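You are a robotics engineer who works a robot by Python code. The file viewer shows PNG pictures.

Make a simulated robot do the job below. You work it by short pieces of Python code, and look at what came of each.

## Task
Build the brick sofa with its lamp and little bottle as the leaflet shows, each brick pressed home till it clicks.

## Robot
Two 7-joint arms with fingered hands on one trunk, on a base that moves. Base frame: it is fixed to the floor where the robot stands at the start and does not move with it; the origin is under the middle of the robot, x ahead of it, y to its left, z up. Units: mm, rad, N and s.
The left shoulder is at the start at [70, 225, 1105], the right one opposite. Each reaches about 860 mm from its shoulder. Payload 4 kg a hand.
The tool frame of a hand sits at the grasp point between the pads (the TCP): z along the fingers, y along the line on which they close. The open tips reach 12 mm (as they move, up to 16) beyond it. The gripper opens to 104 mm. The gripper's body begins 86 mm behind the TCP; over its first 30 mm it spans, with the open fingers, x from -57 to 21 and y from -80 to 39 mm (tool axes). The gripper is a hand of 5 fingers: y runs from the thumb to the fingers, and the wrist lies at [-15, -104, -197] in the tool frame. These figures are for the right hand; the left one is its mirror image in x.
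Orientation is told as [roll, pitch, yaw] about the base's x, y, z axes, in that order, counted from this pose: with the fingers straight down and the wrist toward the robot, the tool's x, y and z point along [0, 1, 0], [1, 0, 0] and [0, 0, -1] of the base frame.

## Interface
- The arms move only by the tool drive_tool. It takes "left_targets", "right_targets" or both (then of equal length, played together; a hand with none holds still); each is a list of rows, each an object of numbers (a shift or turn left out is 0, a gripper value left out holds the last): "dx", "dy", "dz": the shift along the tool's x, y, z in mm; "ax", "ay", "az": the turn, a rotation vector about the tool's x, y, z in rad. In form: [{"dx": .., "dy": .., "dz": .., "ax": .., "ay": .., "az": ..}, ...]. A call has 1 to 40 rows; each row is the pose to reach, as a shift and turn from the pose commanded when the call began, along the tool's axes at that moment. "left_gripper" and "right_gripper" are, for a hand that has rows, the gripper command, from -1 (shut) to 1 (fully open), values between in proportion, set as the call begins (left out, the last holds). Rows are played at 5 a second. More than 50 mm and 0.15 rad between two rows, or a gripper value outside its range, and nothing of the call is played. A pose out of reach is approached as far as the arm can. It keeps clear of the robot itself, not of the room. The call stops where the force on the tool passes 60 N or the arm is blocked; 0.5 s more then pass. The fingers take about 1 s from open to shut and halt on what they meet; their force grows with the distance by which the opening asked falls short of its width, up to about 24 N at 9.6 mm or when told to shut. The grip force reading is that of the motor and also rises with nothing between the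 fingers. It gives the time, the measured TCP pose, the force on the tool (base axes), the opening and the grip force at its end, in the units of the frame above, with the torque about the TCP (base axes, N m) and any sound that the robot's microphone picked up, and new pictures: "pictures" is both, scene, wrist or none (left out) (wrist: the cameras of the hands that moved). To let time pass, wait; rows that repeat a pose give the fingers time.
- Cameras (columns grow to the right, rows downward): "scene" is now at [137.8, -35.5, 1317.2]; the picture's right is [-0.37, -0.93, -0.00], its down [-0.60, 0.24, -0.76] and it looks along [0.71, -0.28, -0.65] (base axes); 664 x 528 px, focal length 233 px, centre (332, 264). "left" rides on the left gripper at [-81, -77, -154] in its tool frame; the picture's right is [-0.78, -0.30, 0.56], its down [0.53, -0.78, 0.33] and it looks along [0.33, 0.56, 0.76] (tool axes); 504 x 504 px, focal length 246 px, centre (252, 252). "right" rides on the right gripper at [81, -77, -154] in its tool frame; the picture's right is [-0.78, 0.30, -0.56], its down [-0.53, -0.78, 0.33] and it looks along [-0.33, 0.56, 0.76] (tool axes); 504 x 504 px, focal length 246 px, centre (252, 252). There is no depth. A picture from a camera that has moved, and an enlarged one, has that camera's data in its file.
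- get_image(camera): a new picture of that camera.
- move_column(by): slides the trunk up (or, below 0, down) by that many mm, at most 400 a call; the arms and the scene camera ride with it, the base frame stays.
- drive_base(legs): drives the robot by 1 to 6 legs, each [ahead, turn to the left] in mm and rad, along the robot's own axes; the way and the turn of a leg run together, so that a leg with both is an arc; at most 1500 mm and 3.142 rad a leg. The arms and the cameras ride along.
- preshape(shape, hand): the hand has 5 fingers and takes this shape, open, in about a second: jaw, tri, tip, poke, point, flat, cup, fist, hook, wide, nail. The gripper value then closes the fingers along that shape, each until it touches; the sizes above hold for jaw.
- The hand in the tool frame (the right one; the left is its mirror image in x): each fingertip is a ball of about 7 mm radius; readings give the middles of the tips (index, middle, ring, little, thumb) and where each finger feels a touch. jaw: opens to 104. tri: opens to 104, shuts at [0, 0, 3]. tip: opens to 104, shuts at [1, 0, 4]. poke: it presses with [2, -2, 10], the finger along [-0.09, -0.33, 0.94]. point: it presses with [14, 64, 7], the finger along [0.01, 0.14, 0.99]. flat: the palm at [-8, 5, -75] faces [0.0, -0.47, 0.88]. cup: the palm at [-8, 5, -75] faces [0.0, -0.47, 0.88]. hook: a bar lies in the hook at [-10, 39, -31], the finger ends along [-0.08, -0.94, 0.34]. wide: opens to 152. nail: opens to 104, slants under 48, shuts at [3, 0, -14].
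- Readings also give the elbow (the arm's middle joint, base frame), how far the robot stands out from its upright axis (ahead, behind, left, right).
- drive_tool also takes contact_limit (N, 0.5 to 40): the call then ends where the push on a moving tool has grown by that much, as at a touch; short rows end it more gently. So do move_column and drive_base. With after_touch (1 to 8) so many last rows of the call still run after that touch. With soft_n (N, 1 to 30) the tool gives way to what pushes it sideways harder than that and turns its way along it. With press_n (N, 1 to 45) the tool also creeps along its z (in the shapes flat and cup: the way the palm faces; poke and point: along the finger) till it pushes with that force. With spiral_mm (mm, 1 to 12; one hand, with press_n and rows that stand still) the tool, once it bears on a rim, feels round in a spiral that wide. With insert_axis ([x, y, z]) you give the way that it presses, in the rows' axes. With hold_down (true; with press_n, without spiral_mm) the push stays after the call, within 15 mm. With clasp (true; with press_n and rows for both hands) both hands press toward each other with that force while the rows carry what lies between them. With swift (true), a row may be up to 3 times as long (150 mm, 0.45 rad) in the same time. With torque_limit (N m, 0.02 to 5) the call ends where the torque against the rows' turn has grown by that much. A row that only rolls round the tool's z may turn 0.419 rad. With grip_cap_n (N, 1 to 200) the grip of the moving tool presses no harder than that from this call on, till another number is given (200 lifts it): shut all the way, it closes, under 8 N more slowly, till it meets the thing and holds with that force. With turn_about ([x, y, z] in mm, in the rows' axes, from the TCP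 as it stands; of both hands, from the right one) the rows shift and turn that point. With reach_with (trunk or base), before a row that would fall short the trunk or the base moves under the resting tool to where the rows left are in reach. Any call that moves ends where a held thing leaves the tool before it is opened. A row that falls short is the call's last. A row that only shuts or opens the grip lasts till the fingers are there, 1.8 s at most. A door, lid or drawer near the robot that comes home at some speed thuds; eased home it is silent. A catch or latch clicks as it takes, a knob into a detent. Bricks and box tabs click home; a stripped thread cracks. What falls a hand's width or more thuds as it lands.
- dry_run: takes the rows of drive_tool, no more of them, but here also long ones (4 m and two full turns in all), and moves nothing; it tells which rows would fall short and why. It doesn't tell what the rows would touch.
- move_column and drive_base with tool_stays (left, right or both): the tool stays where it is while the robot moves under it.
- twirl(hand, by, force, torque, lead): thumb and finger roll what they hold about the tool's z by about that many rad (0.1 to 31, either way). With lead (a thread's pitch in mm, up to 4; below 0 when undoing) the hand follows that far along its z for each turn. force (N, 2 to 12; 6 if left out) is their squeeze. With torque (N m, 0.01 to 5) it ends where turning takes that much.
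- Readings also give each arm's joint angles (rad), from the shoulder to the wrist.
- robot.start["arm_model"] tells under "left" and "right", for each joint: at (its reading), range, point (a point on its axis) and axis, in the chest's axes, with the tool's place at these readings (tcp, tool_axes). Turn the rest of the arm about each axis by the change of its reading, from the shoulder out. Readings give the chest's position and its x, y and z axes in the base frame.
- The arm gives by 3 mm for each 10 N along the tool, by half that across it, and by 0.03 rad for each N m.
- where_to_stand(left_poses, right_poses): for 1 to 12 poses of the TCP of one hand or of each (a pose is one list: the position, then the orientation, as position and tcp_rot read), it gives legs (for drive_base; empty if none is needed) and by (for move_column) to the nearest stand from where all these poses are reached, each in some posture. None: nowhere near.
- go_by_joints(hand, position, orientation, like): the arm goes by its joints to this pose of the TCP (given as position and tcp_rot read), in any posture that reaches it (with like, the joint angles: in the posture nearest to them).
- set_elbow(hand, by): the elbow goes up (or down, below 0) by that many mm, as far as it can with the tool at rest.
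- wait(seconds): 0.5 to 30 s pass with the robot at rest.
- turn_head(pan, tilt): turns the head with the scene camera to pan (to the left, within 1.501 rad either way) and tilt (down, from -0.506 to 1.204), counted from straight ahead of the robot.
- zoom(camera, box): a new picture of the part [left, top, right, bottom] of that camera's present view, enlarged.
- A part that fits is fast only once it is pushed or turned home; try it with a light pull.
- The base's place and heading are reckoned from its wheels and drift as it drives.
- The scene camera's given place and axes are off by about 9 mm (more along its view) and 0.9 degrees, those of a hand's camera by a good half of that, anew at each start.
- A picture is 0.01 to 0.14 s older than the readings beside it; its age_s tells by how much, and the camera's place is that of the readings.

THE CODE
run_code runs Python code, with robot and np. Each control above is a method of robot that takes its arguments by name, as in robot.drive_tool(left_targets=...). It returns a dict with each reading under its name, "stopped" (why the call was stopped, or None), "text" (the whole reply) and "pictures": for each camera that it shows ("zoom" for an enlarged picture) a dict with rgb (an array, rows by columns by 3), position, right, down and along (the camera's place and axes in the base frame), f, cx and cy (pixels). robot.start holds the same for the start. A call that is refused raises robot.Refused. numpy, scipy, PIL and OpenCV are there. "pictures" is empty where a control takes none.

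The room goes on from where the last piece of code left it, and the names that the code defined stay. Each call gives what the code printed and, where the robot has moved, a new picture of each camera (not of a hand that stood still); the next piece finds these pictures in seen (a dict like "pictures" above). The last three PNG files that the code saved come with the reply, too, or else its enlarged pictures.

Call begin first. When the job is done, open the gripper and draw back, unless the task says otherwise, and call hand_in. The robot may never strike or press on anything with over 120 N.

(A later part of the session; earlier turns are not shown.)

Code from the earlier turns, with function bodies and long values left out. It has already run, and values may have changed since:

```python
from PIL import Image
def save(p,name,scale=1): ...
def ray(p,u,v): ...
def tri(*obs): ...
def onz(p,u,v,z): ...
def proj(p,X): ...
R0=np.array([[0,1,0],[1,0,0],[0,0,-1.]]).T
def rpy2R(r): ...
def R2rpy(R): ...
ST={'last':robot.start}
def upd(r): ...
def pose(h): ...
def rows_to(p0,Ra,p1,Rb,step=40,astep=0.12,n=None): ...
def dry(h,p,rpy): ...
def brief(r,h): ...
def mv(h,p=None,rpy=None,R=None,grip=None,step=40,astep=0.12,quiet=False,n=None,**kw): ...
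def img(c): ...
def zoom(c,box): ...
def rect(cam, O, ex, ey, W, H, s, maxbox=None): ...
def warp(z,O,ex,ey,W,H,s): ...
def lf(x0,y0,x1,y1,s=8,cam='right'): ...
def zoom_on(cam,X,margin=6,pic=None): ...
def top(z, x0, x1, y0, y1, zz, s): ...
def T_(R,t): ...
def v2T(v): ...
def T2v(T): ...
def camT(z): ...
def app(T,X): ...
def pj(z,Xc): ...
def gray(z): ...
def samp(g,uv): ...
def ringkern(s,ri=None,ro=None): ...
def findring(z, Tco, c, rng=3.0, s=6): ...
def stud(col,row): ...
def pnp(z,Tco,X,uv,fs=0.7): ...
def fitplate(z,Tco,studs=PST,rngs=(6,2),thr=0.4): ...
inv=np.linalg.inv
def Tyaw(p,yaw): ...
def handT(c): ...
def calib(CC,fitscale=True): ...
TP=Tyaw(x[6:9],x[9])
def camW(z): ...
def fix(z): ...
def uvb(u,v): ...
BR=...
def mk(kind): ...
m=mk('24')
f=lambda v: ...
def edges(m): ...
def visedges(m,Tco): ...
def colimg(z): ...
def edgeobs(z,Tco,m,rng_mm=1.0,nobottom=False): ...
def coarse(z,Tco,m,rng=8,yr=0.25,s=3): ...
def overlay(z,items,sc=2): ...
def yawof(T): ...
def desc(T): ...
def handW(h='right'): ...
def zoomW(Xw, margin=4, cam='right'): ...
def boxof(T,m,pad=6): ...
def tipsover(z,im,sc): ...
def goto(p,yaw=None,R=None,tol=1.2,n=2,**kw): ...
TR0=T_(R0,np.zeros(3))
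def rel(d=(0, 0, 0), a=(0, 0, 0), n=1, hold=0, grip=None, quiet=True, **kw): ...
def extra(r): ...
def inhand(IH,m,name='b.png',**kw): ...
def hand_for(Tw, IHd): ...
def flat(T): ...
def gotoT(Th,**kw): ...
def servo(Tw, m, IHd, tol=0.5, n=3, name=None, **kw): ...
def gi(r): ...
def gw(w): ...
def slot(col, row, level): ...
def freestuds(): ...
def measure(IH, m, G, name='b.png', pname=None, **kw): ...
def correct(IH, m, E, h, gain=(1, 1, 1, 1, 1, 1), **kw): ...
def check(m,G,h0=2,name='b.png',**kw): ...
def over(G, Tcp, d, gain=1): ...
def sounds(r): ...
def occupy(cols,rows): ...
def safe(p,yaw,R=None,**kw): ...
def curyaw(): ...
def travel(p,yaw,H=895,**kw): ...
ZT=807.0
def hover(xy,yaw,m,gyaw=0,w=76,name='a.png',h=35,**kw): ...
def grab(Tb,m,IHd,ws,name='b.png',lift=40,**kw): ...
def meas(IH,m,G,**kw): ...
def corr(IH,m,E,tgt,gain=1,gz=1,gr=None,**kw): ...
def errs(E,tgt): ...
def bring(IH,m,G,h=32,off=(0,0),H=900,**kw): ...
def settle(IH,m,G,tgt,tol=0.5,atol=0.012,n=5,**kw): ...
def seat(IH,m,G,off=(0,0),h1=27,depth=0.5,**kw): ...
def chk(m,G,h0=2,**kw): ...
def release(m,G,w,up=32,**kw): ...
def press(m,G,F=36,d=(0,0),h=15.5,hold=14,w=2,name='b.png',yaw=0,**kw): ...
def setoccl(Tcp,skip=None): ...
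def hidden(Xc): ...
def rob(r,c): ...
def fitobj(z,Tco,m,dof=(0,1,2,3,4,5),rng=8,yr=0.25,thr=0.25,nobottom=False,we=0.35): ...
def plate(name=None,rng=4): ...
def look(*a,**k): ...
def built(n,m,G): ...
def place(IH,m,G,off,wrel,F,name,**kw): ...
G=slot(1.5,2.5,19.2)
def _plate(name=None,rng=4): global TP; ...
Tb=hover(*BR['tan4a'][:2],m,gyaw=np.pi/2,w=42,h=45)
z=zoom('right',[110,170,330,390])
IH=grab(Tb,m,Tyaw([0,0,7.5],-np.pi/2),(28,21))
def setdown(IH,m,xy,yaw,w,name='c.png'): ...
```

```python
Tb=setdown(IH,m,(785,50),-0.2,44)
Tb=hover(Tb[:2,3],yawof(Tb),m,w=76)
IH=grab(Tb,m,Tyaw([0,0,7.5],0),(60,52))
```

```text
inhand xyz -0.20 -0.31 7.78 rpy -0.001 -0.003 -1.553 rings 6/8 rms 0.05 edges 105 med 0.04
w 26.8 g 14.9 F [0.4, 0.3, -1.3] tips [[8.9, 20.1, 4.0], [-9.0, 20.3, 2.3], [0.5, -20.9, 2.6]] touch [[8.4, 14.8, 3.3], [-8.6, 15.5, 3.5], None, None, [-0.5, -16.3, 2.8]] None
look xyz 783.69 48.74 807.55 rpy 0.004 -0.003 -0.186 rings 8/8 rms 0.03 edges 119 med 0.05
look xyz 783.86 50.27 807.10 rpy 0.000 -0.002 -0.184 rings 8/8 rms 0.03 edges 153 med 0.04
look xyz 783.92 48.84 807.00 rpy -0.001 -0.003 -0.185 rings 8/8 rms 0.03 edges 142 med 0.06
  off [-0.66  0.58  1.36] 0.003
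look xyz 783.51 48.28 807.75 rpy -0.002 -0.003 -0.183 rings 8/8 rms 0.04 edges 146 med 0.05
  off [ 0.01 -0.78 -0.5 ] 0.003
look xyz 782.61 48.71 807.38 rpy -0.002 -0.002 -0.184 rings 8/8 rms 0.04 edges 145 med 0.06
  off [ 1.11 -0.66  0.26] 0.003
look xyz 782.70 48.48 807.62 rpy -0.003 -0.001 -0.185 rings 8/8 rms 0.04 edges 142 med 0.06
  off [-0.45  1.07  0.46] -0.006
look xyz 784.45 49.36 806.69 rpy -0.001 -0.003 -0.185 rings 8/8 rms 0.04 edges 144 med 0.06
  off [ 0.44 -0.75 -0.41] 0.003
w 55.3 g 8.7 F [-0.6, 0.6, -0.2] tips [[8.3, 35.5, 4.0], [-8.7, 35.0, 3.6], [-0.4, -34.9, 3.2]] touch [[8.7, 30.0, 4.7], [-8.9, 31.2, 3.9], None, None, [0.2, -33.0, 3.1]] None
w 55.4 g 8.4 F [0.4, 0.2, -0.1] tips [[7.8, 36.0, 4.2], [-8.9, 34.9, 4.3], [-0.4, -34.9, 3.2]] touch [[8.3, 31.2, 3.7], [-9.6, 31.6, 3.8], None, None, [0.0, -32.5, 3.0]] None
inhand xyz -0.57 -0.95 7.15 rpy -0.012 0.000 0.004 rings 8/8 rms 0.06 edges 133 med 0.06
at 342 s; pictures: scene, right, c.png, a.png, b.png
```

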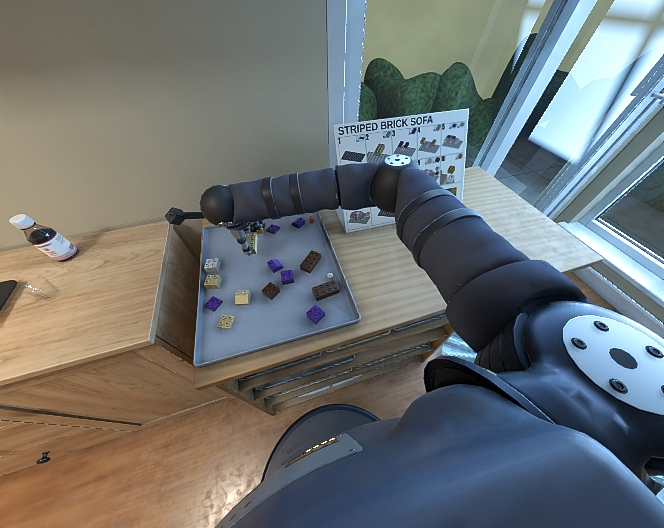

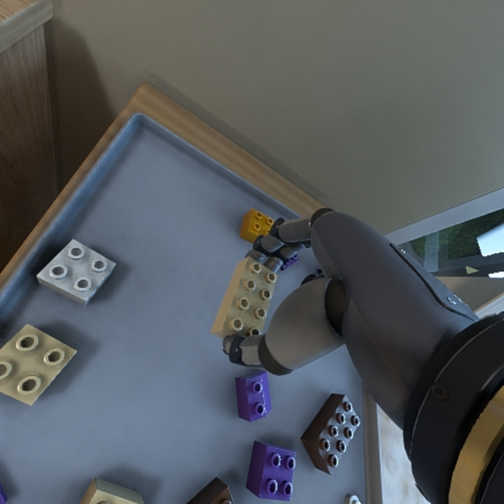

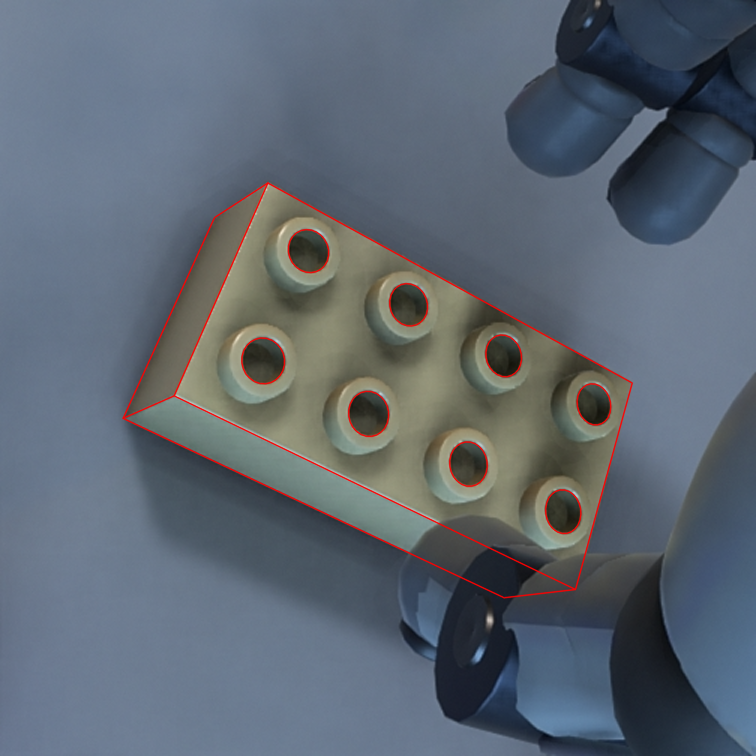

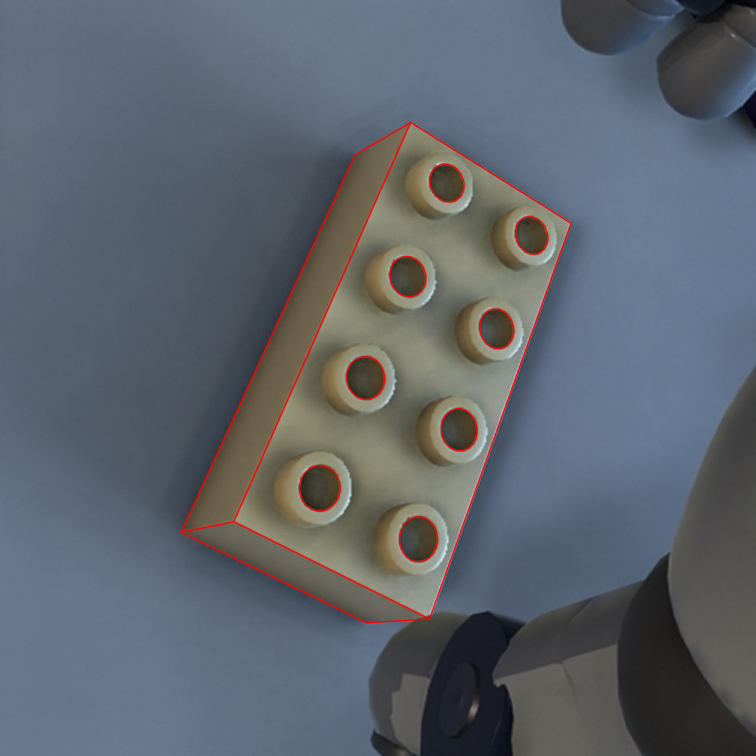

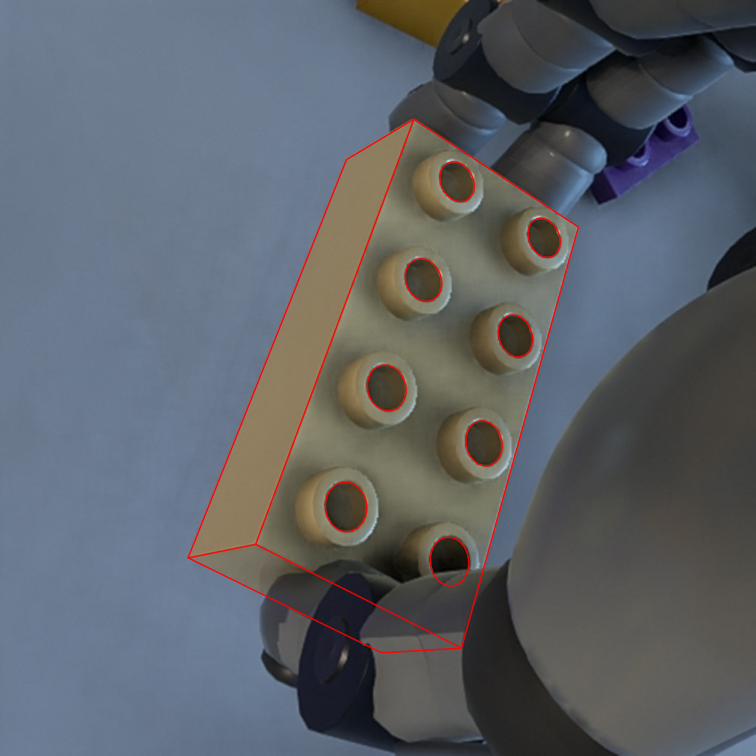

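```python
G=slot(9.5,2.5,19.2)
place(IH,m,G,(0,-2),74,34,'tan')
```

```text
err(bottom) xyz -0.09 0.00 43.34 rpy -0.006 0.008 0.006 | IH xyz -0.26 -0.95 6.71 rpy -0.002 0.004 0.011 | rings 8/8 rms 0.04 edges 128 med 0.05 | plate 43 0.08
err(bottom) xyz -0.57 -0.81 33.70 rpy 0.006 0.002 -0.000 | IH xyz -0.35 -0.85 6.89 rpy -0.002 0.005 0.010 | rings 8/8 rms 0.04 edges 125 med 0.05 | plate 38 0.08
err(bottom) xyz -0.83 -1.78 28.44 rpy 0.004 0.001 -0.001 | IH xyz -0.39 -0.82 6.96 rpy -0.004 0.006 0.009 | rings 8/8 rms 0.04 edges 115 med 0.06 | plate 38 0.07
err(bottom) xyz -1.82 -1.10 9.38 rpy -0.008 0.000 -0.001 | IH xyz -0.34 -0.87 6.88 rpy -0.008 0.005 0.009 | rings 8/8 rms 0.04 edges 100 med 0.06 | plate 33 0.08
err(bottom) xyz -0.31 0.05 8.08 rpy 0.016 -0.001 0.009 | IH xyz -0.28 -1.25 7.17 rpy 0.009 0.007 0.020 | rings 8/8 rms 0.04 edges 90 med 0.07 | plate 33 0.08
err(bottom) xyz -0.31 -0.30 6.81 rpy -0.010 0.001 0.011 | IH xyz -0.24 -0.91 7.02 rpy -0.009 0.007 0.022 | rings 8/8 rms 0.04 edges 93 med 0.08 | plate 32 0.07
err(bottom) xyz -0.27 -0.11 7.43 rpy -0.011 0.003 -0.010 | IH xyz -0.22 -0.48 6.99 rpy -0.010 0.008 0.009 | rings 8/8 rms 0.04 edges 87 med 0.07 | plate 32 0.07
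w 55.3 g 7.5 F [0.8, -2.0, 3.2] tips [[9.7, 36.6, 3.6], [-8.4, 35.3, 4.8], [0.0, -35.6, 2.9]] touch [[8.4, 31.7, 4.2], [-8.7, 32.6, 4.0], None, None, [-0.4, -32.9, 2.8]] None
err(bottom) xyz -0.08 -0.07 3.71 rpy -0.017 -0.003 -0.002 | IH xyz -0.12 -0.68 7.37 rpy -0.025 0.008 0.016 | rings 8/8 rms 0.04 edges 76 med 0.09 | plate 31 0.08
check xyz -0.15 -0.05 3.77 rpy -0.019 -0.000 -0.002 | rings 8/8 rms 0.03 edges 98 med 0.04 | plate 36 0.06
w 0.0 g 5.4 F [-6.0, -1.7, 34.1] tips [[7.6, -1.0, 3.1], [-10.7, -4.3, -0.1], [-0.3, -1.9, 0.7]] touch None None
SOUND ['heard: click']
check xyz -0.10 0.02 0.37 rpy -0.009 -0.001 -0.002 | rings 8/8 rms 0.03 edges 104 med 0.05 | plate 38 0.06
CLICK xyz 622.06 -536.74 790.25 rpy 0.000 0.000 -0.082
at 378 s; pictures: scene, right, a.png, b.png
```

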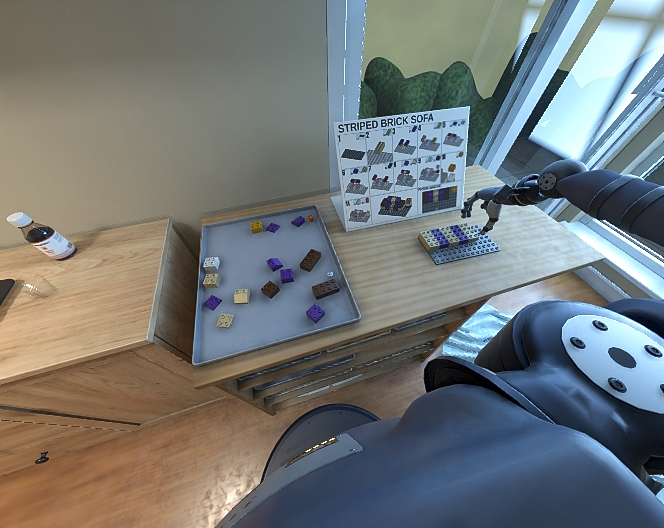

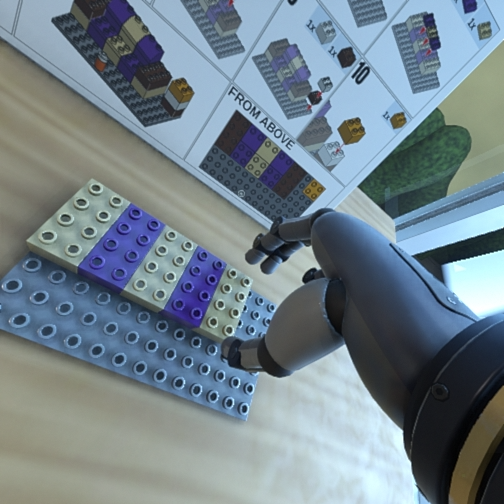

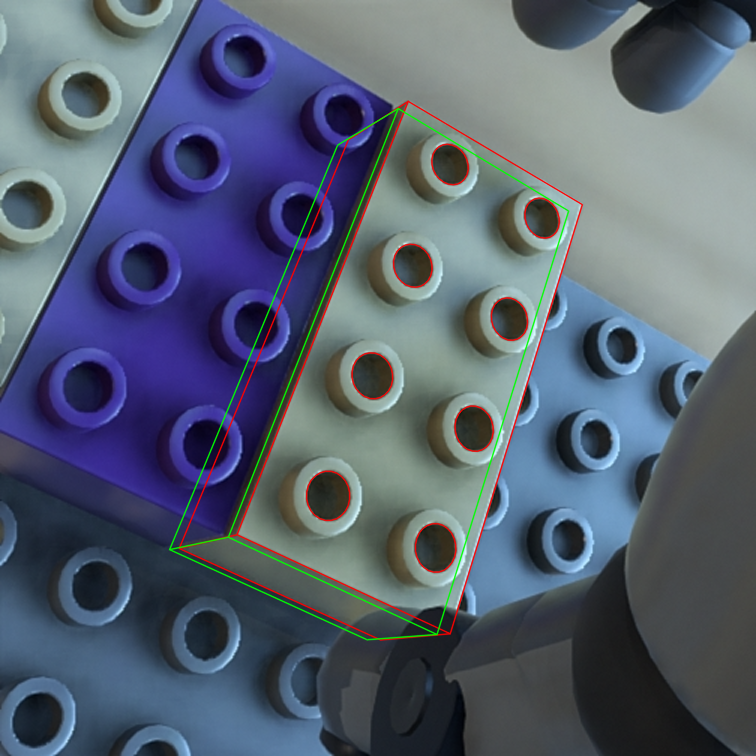

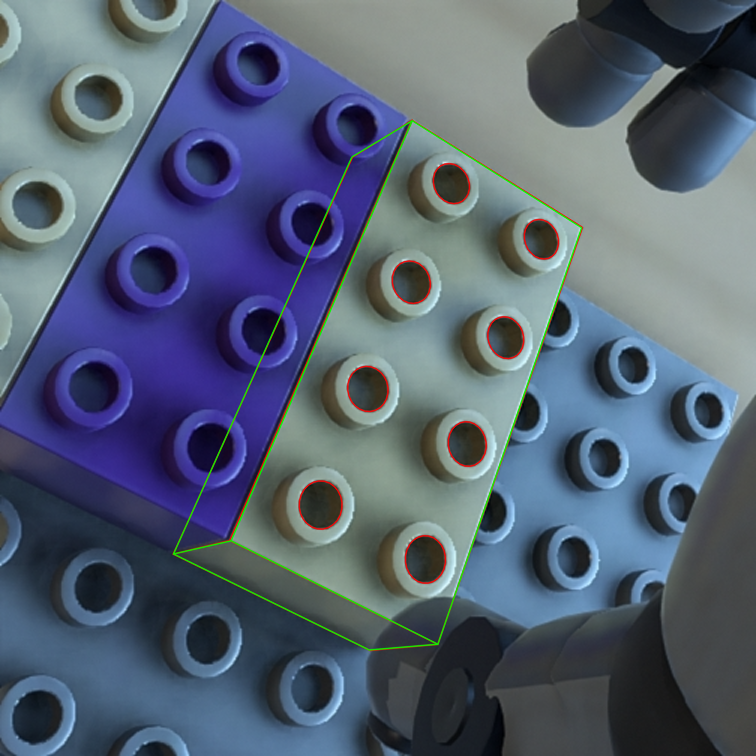

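```python
m22=mk('22');mpl=mk('pl');msl=mk('sl');mr1=mk('r1');mrp=mk('rp')
travel([660,20,900],0.2,grip=gw(60)); upd(robot.wait(seconds=0.5))
z=zoomW(np.array([[a,b,795] for a in (550,800) for b in (0,180)]),5)
Image.fromarray(top(fix(z),520,820,-60,200,800,3.5)).save('a.png')
PARTS={}
for n,xy,mm in [('tanpl',(583,130),mpl),('pplB',(642,155),mpl),('tan2',(716,160),m22),('white',(778,160),m22),('br2',(640,22),m22),('pur2a',(668,-26),m22)]:
    T,z,Tco=look(Tyaw([*xy,ZT-19.2+mm['H']],0),mm,name=None,rng=12,yr=0.78,dof=(0,1,2,5)); PARTS[n]=flat(T)
```

```text
look xyz 592.10 138.42 795.50 rpy -0.000 0.000 -0.460 rings 4/4 rms 0.06 edges 73 med 0.06
look xyz 652.91 166.29 793.85 rpy 0.000 0.000 -0.783 rings 4/4 rms 0.03 edges 70 med 0.09
look xyz 716.52 162.76 807.52 rpy 0.000 0.000 -0.311 rings 4/4 rms 0.05 edges 116 med 0.09
look xyz 775.17 162.53 807.55 rpy -0.000 0.000 -0.227 rings 4/4 rms 0.05 edges 109 med 0.07
look xyz 638.12 23.71 807.21 rpy 0.000 0.000 0.612 rings 4/4 rms 0.03 edges 85 med 0.04
look xyz 666.31 -25.68 807.19 rpy 0.000 0.000 -0.104 rings 3/4 rms 0.04 edges 80 med 0.05
at 388 s; pictures: scene, right, a.png
```

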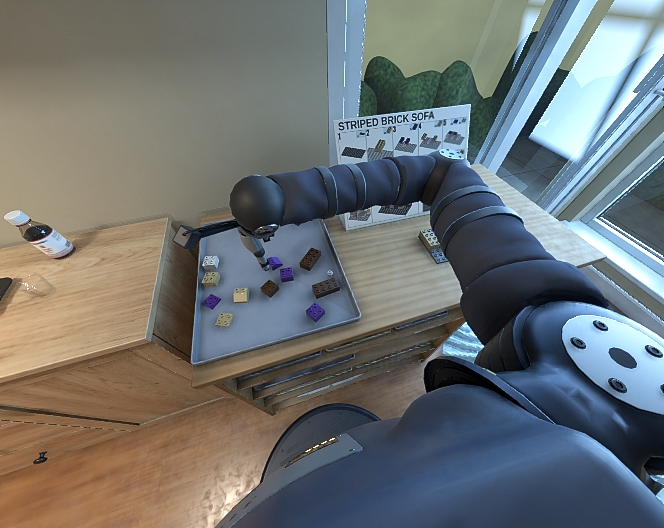

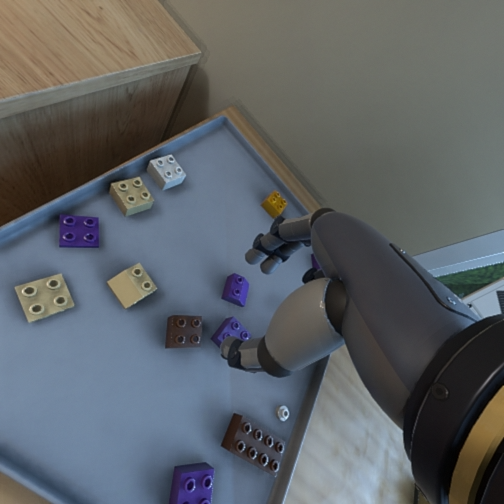

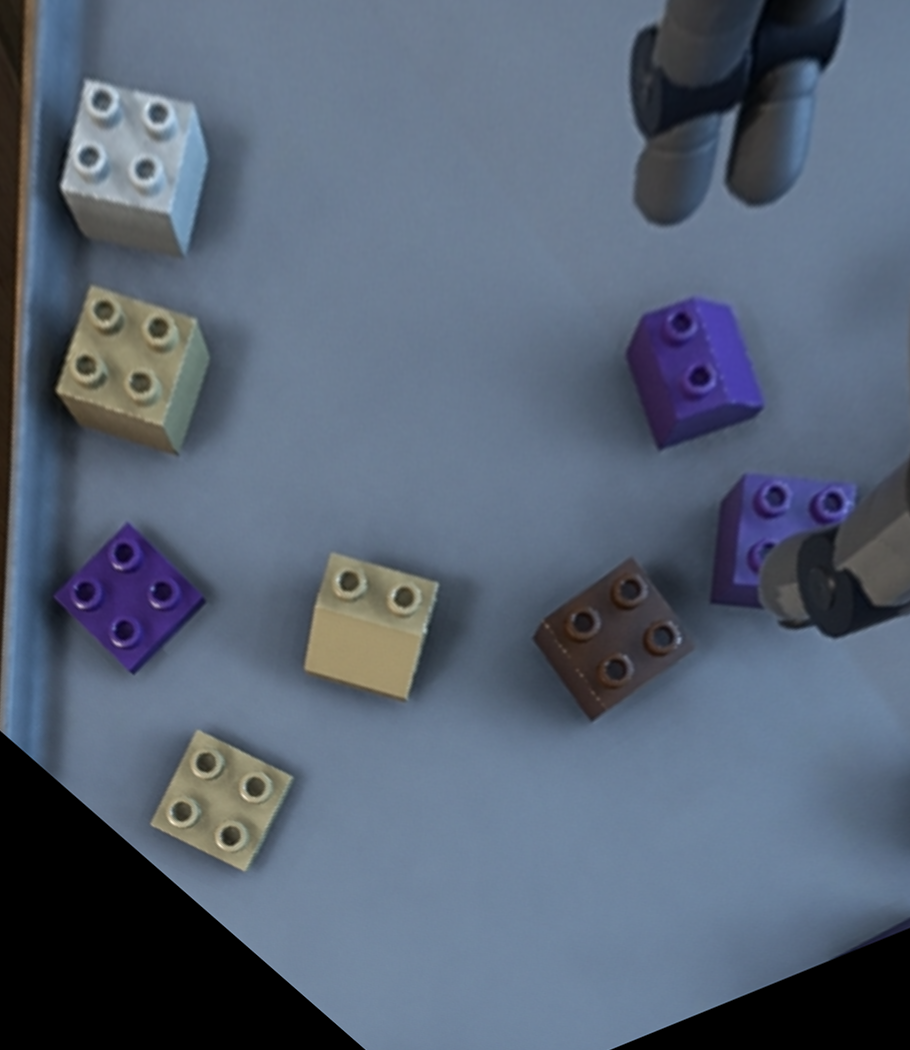

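```python
def grabflat(Tb,m,IHd,ws,name='b.png',lift=40,fl=2.0,**kw):
    I1=Tyaw([0,0,-12],0)@IHd
    gotoT(hand_for(Tb,I1),n=1)
    Tb,IH=servo(Tb,m,I1,tol=0.8,n=3,rng=3,**kw)
    r=rel(IH[:3,3]-IHd[:3,3]+[0,0,3],n=3,contact_limit=3)
    if r['stopped']: raise RuntimeError('touched on the way down')
    Tb,IH=servo(flat(Tb),m,Tyaw([0,0,-3],0)@IHd,tol=0.7,n=3,rng=3,**kw)
    r=rel(hold=5,press_n=fl); gi(r)
    IH=inhand(IHd,m,'c.png',rng=3)
    for w in ws: r=rel(grip=gw(w),hold=3)
    gi(r); IH=inhand(IH,m,None,rng=3)
    r=rel((0,0,lift),n=5); gi(r); sounds(r)
    return inhand(IH,m,name,rng=4)
T=PARTS['tanpl']
Tb=hover(T[:2,3],yawof(T)+np.pi/2,mpl,w=42)
IH=grabflat(Tb,mpl,Tyaw([0,0,-0.3],0),(31,23))
```

```text
look xyz 591.41 138.79 794.55 rpy -0.007 -0.009 1.112 rings 4/4 rms 0.04 edges 89 med 0.04
look xyz 592.71 138.37 794.35 rpy -0.007 -0.004 1.110 rings 4/4 rms 0.05 edges 93 med 0.05
  off [0.63 0.31 1.71] -0.004
look xyz 590.57 137.85 794.65 rpy -0.007 -0.006 1.109 rings 4/4 rms 0.05 edges 95 med 0.05
  off [ 0.53 -0.57  0.25] -0.004
look xyz 591.45 138.64 795.33 rpy -0.008 -0.004 1.107 rings 4/4 rms 0.05 edges 98 med 0.05
  off [-0.   -0.01  0.42] 0.004
w 42.8 g 0.1 F [-0.3, 0.2, 3.4] tips [[9.5, 27.9, 3.8], [-7.6, 27.9, 4.0], [-0.3, -28.6, 3.7]] touch None None
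inhand xyz -0.47 -0.13 -0.94 rpy -0.003 -0.006 0.004 rings 4/4 rms 0.05 edges 98 med 0.05
right p [592.3, 140.1, 795.0] rpy [-0.003, 0.001, 1.104] F [0.2, -0.3, 1.5] w 23.2 g 0.0 stop stopped in row 4 (right hand): the held thing left the tool; the commanded pose is now the measured one {}
w 23.2 g 0.0 F [0.2, -0.3, 1.5] tips [[7.5, 17.4, 3.9], [-9.0, 19.3, 3.9], [-0.5, -18.8, 2.8]] touch None stopped in row 4 (right hand): the held thing left the tool; the commanded pose is now the measured one
inhand xyz -1.07 3.93 1.15 rpy 0.051 0.073 0.211 rings 0/4 rms -1.00 edges 7 med 0.06
w 23.3 g 0.1 F [-0.3, 0.1, -0.1] tips [[7.5, 17.4, 3.9], [-9.0, 19.3, 3.9], [-0.5, -18.8, 2.8]] touch None None
inhand xyz -3.82 0.80 -0.23 rpy 0.034 0.085 0.355 rings 0/4 rms -1.00 edges 10 med 0.06
at 400 s; pictures: scene, right, a.png, c.png, b.png
```

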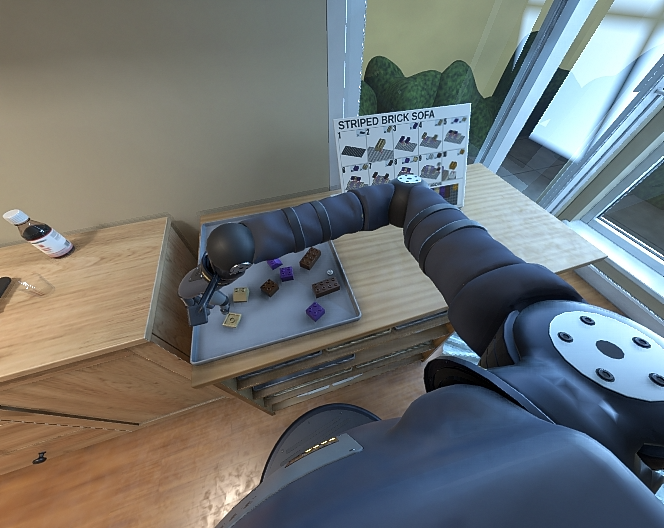

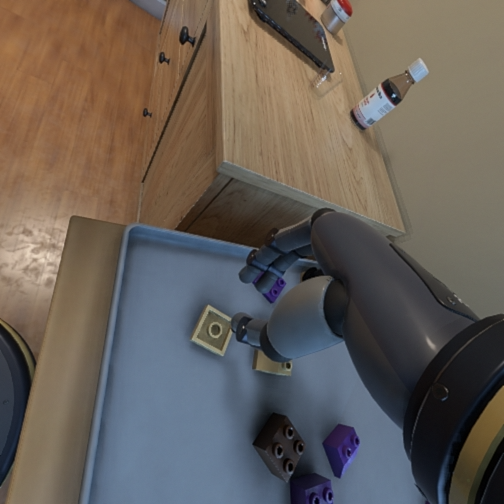

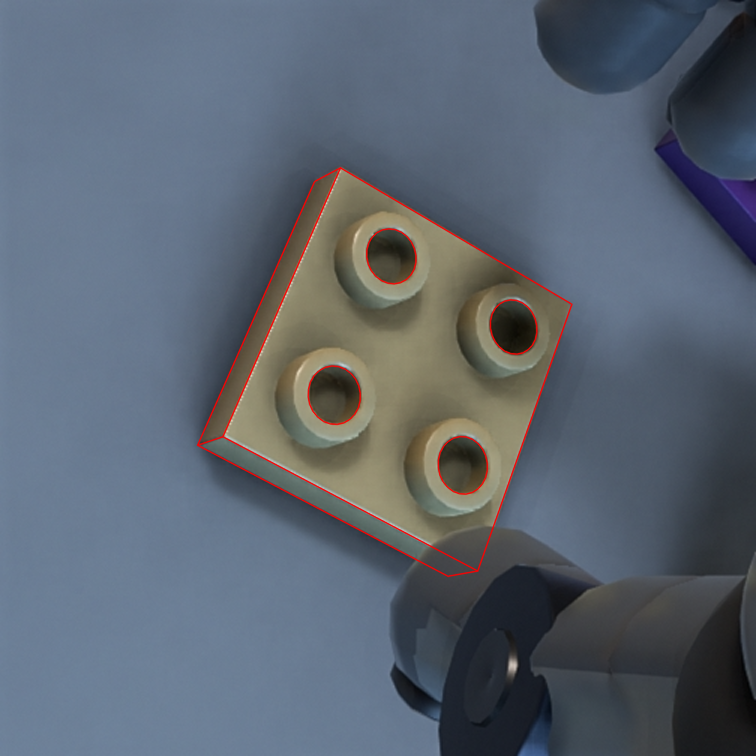

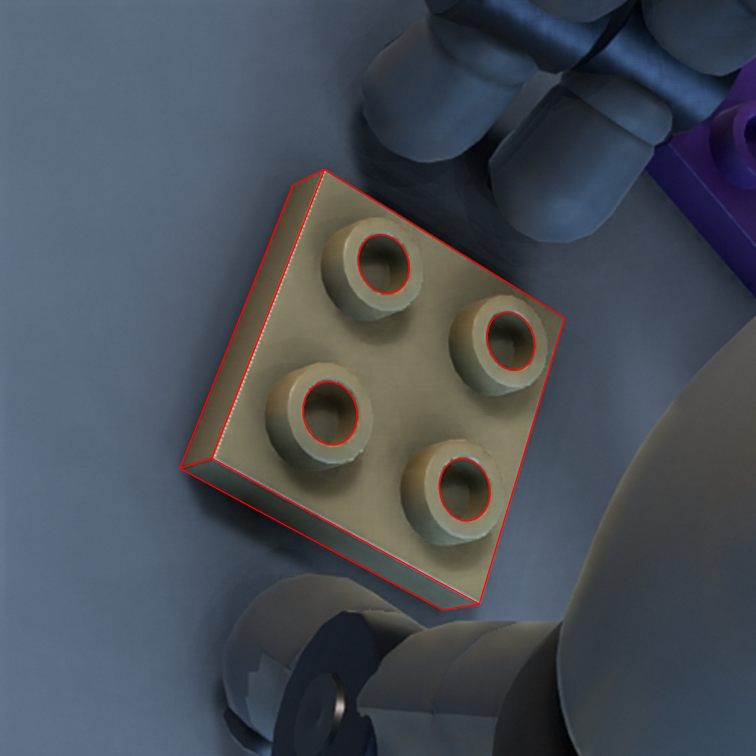

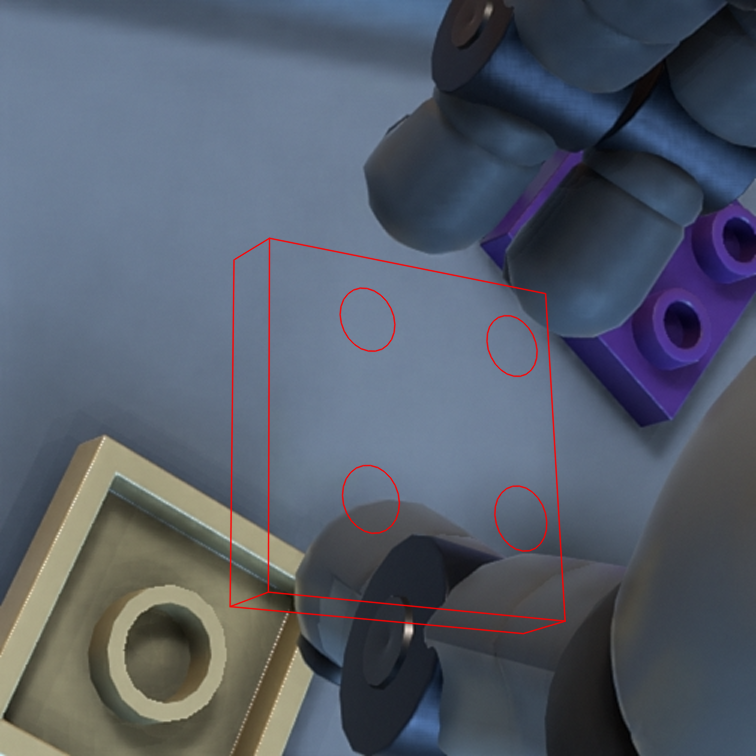

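```python
r=rel((0,0,30),n=2,grip=gw(60))
safe(np.array([610,60,880.]),0.6); upd(robot.wait(seconds=0.5))
z=zoomW(np.array([[a,b,795] for a in (540,690) for b in (70,190)]),5)
Image.fromarray(top(fix(z),530,700,40,200,794.4,5)).save('a.png')
r=upd(robot.preshape(shape='nail',hand='right'))
for w in (50,44,40,36,32,28,20,14):
    r=rel(grip=gw(w),hold=3); print(w,r['right_width'],np.array(r['right_fingertips'])[[0,4]].tolist())
    if w==32: save(zoom('right',[200,220,330,400]),'b.png',1.5)
r=rel(grip=gw(42),hold=3)
```

```text
50 50.3 [[0.4, 32.1, -11.6], [-0.5, -32.0, -12.7]]
44 44.0 [[1.0, 29.0, -13.3], [1.8, -29.7, -14.8]]
40 41.6 [[1.0, 27.5, -13.6], [0.9, -28.1, -15.3]]
36 35.4 [[2.2, 24.9, -14.6], [1.6, -26.2, -15.4]]
32 31.1 [[2.9, 23.8, -13.1], [1.9, -24.0, -15.1]]
28 28.1 [[1.9, 21.3, -14.2], [1.8, -22.2, -13.8]]
20 20.0 [[3.6, 17.0, -13.9], [2.4, -17.9, -14.8]]
14 14.0 [[3.2, 13.9, -12.8], [3.3, -15.0, -14.8]]
at 416 s; pictures: scene, right, a.png, b.png
```

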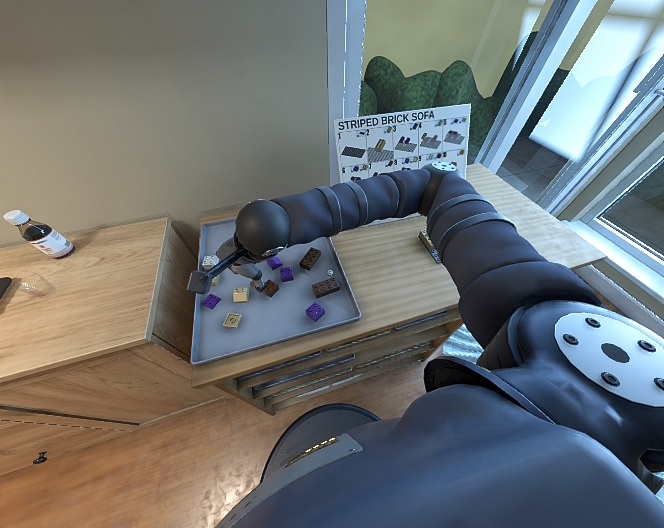

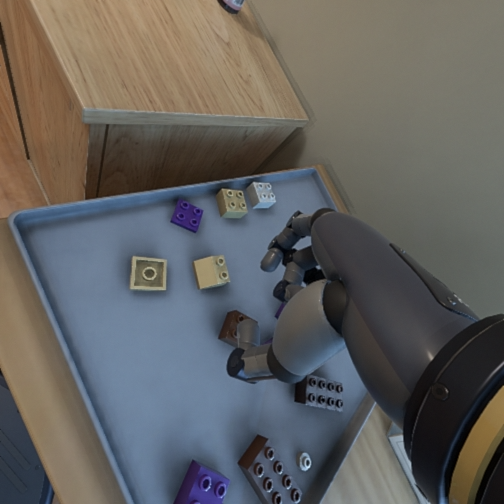

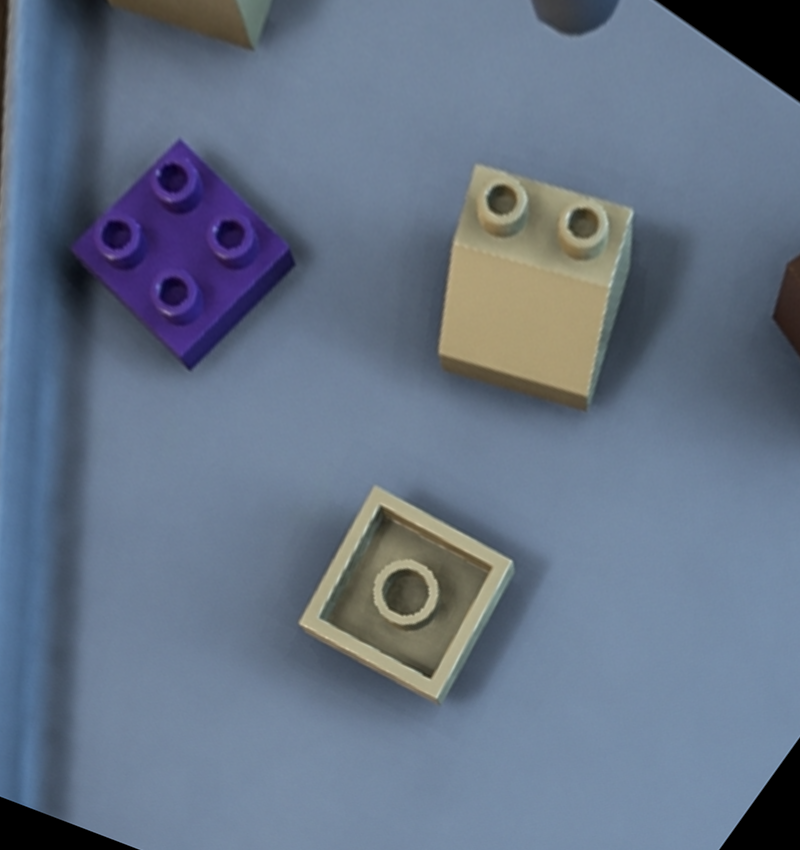

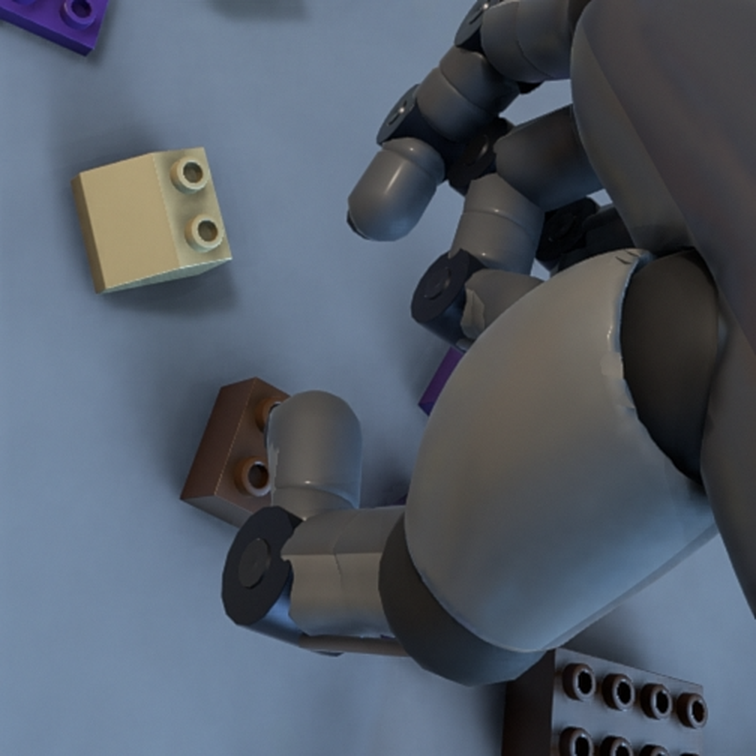

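```python
r=upd(robot.preshape(shape='tri',hand='right'))
T=PARTS['pplB']
Tb=hover(T[:2,3],yawof(T)+np.pi/2,mpl,w=50,h=45)
def slide(Tb,mm,dxy,dyaw=0,F=2.5):
    r=rel(grip=gw(2),hold=4)
    gotoT(Tb@Tyaw([0,0,16],0)@TR0,n=3,tol=1.0)
    r=rel(hold=6,press_n=F); gi(r)
    d=(handW()[:3,:3]@R0.T).T@np.r_[dxy,0]; d[2]=0
    n=int(min(38,max(3,np.linalg.norm(d)/4,abs(dyaw)/0.04)))
    r=rel(d,(0,0,dyaw),n=n,press_n=F); gi(r); sounds(r)
    r=rel((0,0,35),n=5); r=rel(grip=gw(50),hold=3)
    T=Tyaw(Tb[:3,3]+np.r_[dxy,0],yawof(Tb)+dyaw)
    return flat(look(T,mm,name='b.png',rng=12,yr=0.4)[0])
Tb=slide(Tb,mpl,np.array([78,-78.]))
```

```text
look xyz 653.98 166.25 793.48 rpy -0.003 -0.012 0.792 rings 4/4 rms 0.03 edges 93 med 0.04
w 0.2 g 7.3 F [0.2, -0.2, 1.8] tips [[6.5, 2.9, 3.5], [-9.7, 0.8, 1.9], [-0.7, -2.5, 0.4]] touch None None
w 0.2 g 15.1 F [-0.3, 0.3, 2.5] tips [[10.2, 5.4, 5.5], [-9.2, -1.2, 1.0], [0.9, -0.2, 1.3]] touch None None
look xyz 727.05 91.34 796.77 rpy 0.002 0.038 0.781 rings 1/4 rms 0.01 edges 15 med 0.11
at 438 s; pictures: scene, right, a.png, b.png
```

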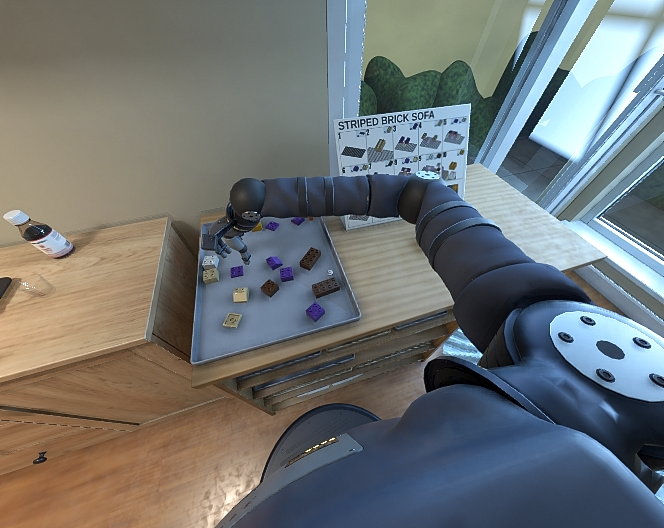

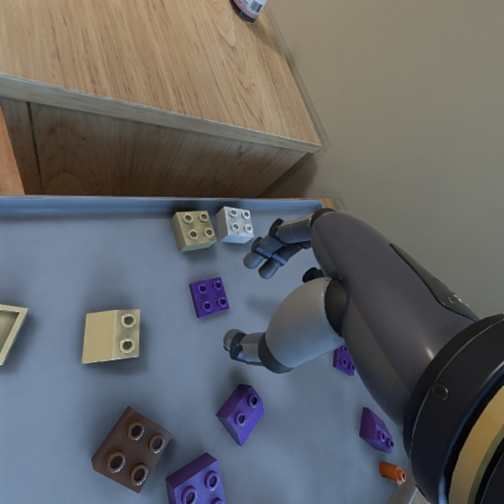

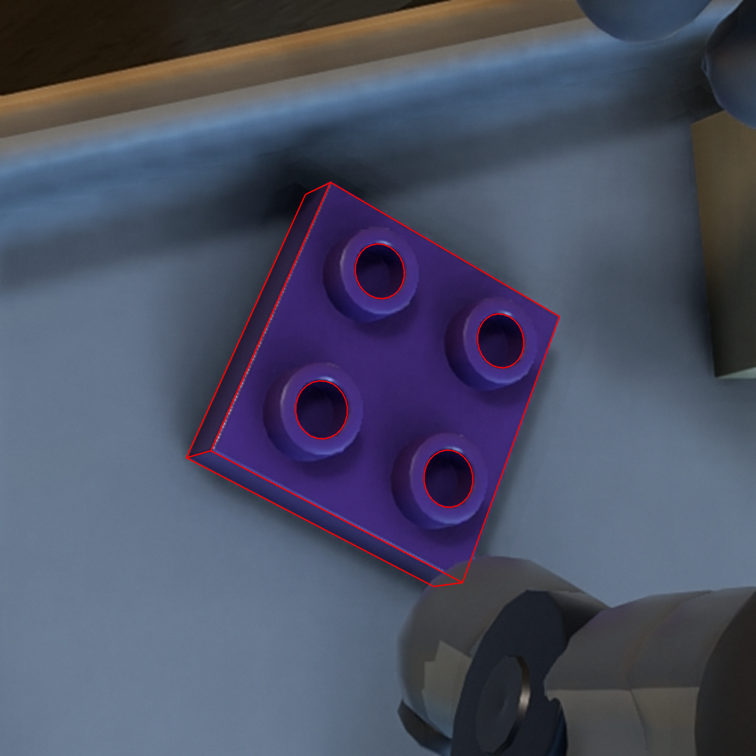

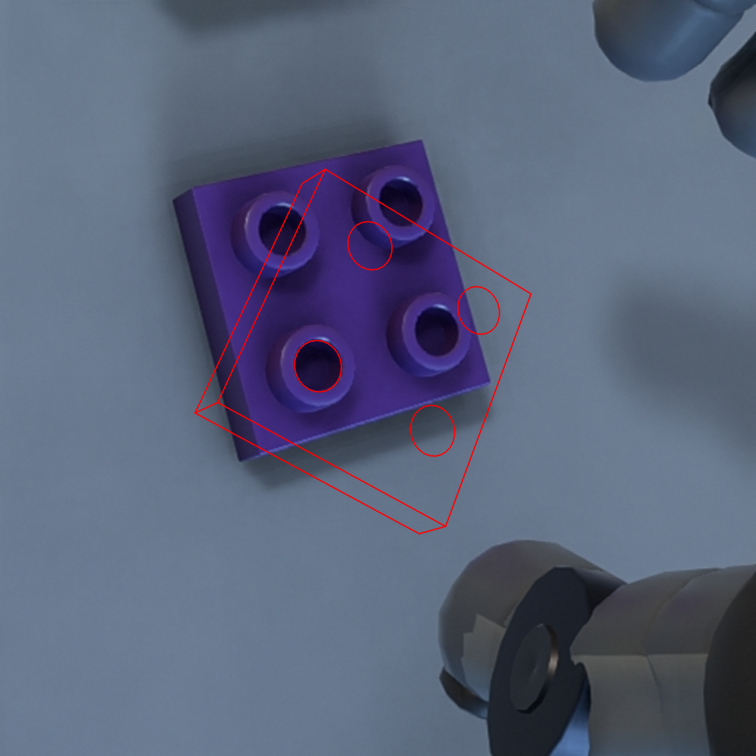

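```python
Tb=flat(look(Tyaw([729,98,794.3],0),mpl,name=None,rng=12,yr=0.78)[0])
r=upd(robot.preshape(shape='nail',hand='right'))
r=rel(grip=gw(41),hold=4)
IHn=Tyaw([0,2.0,17.5],0)
gotoT(hand_for(Tb,Tyaw([0,0,-25],0)@IHn))
Tb,IH=servo(Tb,mpl,Tyaw([0,0,-12],0)@IHn,tol=0.8,n=3,rng=4,name='a.png'); gi(ST['last'])
r=rel((0,0,-6),n=3,contact_limit=2); gi(r)
Tb,IH=servo(Tb,mpl,Tyaw([0,0,-6],0)@IHn,tol=0.7,n=3,rng=3,name='b.png'); gi(ST['last'])
r=rel(hold=6,press_n=3); gi(r)
IH=inhand(IHn,mpl,'c.png',rng=4)
```

```text
look xyz 725.46 99.01 794.58 rpy 0.011 -0.011 -0.052 rings 4/4 rms 0.03 edges 81 med 0.07
look xyz 724.45 99.91 793.62 rpy 0.002 -0.008 -0.055 rings 4/4 rms 0.04 edges 80 med 0.03
  off [ -0.35  -0.29 -13.47] -0.002
look xyz 726.34 100.05 794.11 rpy 0.001 -0.010 -0.054 rings 4/4 rms 0.05 edges 85 med 0.04
  off [ 1.25 -0.1  -0.5 ] -0.002
look xyz 725.44 98.65 793.31 rpy -0.001 -0.007 -0.056 rings 4/4 rms 0.05 edges 83 med 0.03
  off [ 0.67  0.56 -0.18] -0.002
w 41.6 g 0.0 F [0.4, -0.2, -0.1] tips [[0.9, 27.9, -14.4], [-9.2, -3.3, -46.9], [1.8, -28.7, -15.5]] touch [None, None, None, None, [-0.8, -16.8, 5.8]] None
w 41.6 g 0.0 F [-0.1, 0.8, -0.8] tips [[0.9, 27.9, -14.4], [-9.2, -3.3, -46.9], [1.8, -28.7, -15.5]] touch None None
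look xyz 725.17 99.58 794.11 rpy -0.003 -0.008 -0.056 rings 4/4 rms 0.06 edges 86 med 0.05
  off [-0.55  0.33 -0.85] -0.002
look xyz 725.01 97.60 794.51 rpy -0.005 -0.008 -0.056 rings 4/4 rms 0.06 edges 86 med 0.05
  off [ 0.45 -0.26 -0.62] -0.002
w 41.6 g 0.0 F [0.8, 0.2, 0.2] tips [[0.9, 27.9, -14.4], [-9.2, -3.3, -46.9], [1.8, -28.7, -15.5]] touch [None, None, None, None, [-0.8, -16.8, 5.8]] None
w 42.0 g 0.1 F [-0.4, 0.0, 6.1] tips [[0.9, 27.9, -14.4], [-9.2, -3.3, -46.9], [1.8, -28.7, -15.5]] touch None None
inhand xyz 0.38 2.11 17.16 rpy -0.009 -0.005 -0.001 rings 3/4 rms 0.08 edges 85 med 0.04
at 452 s; pictures: scene, right, a.png, b.png, c.png
```

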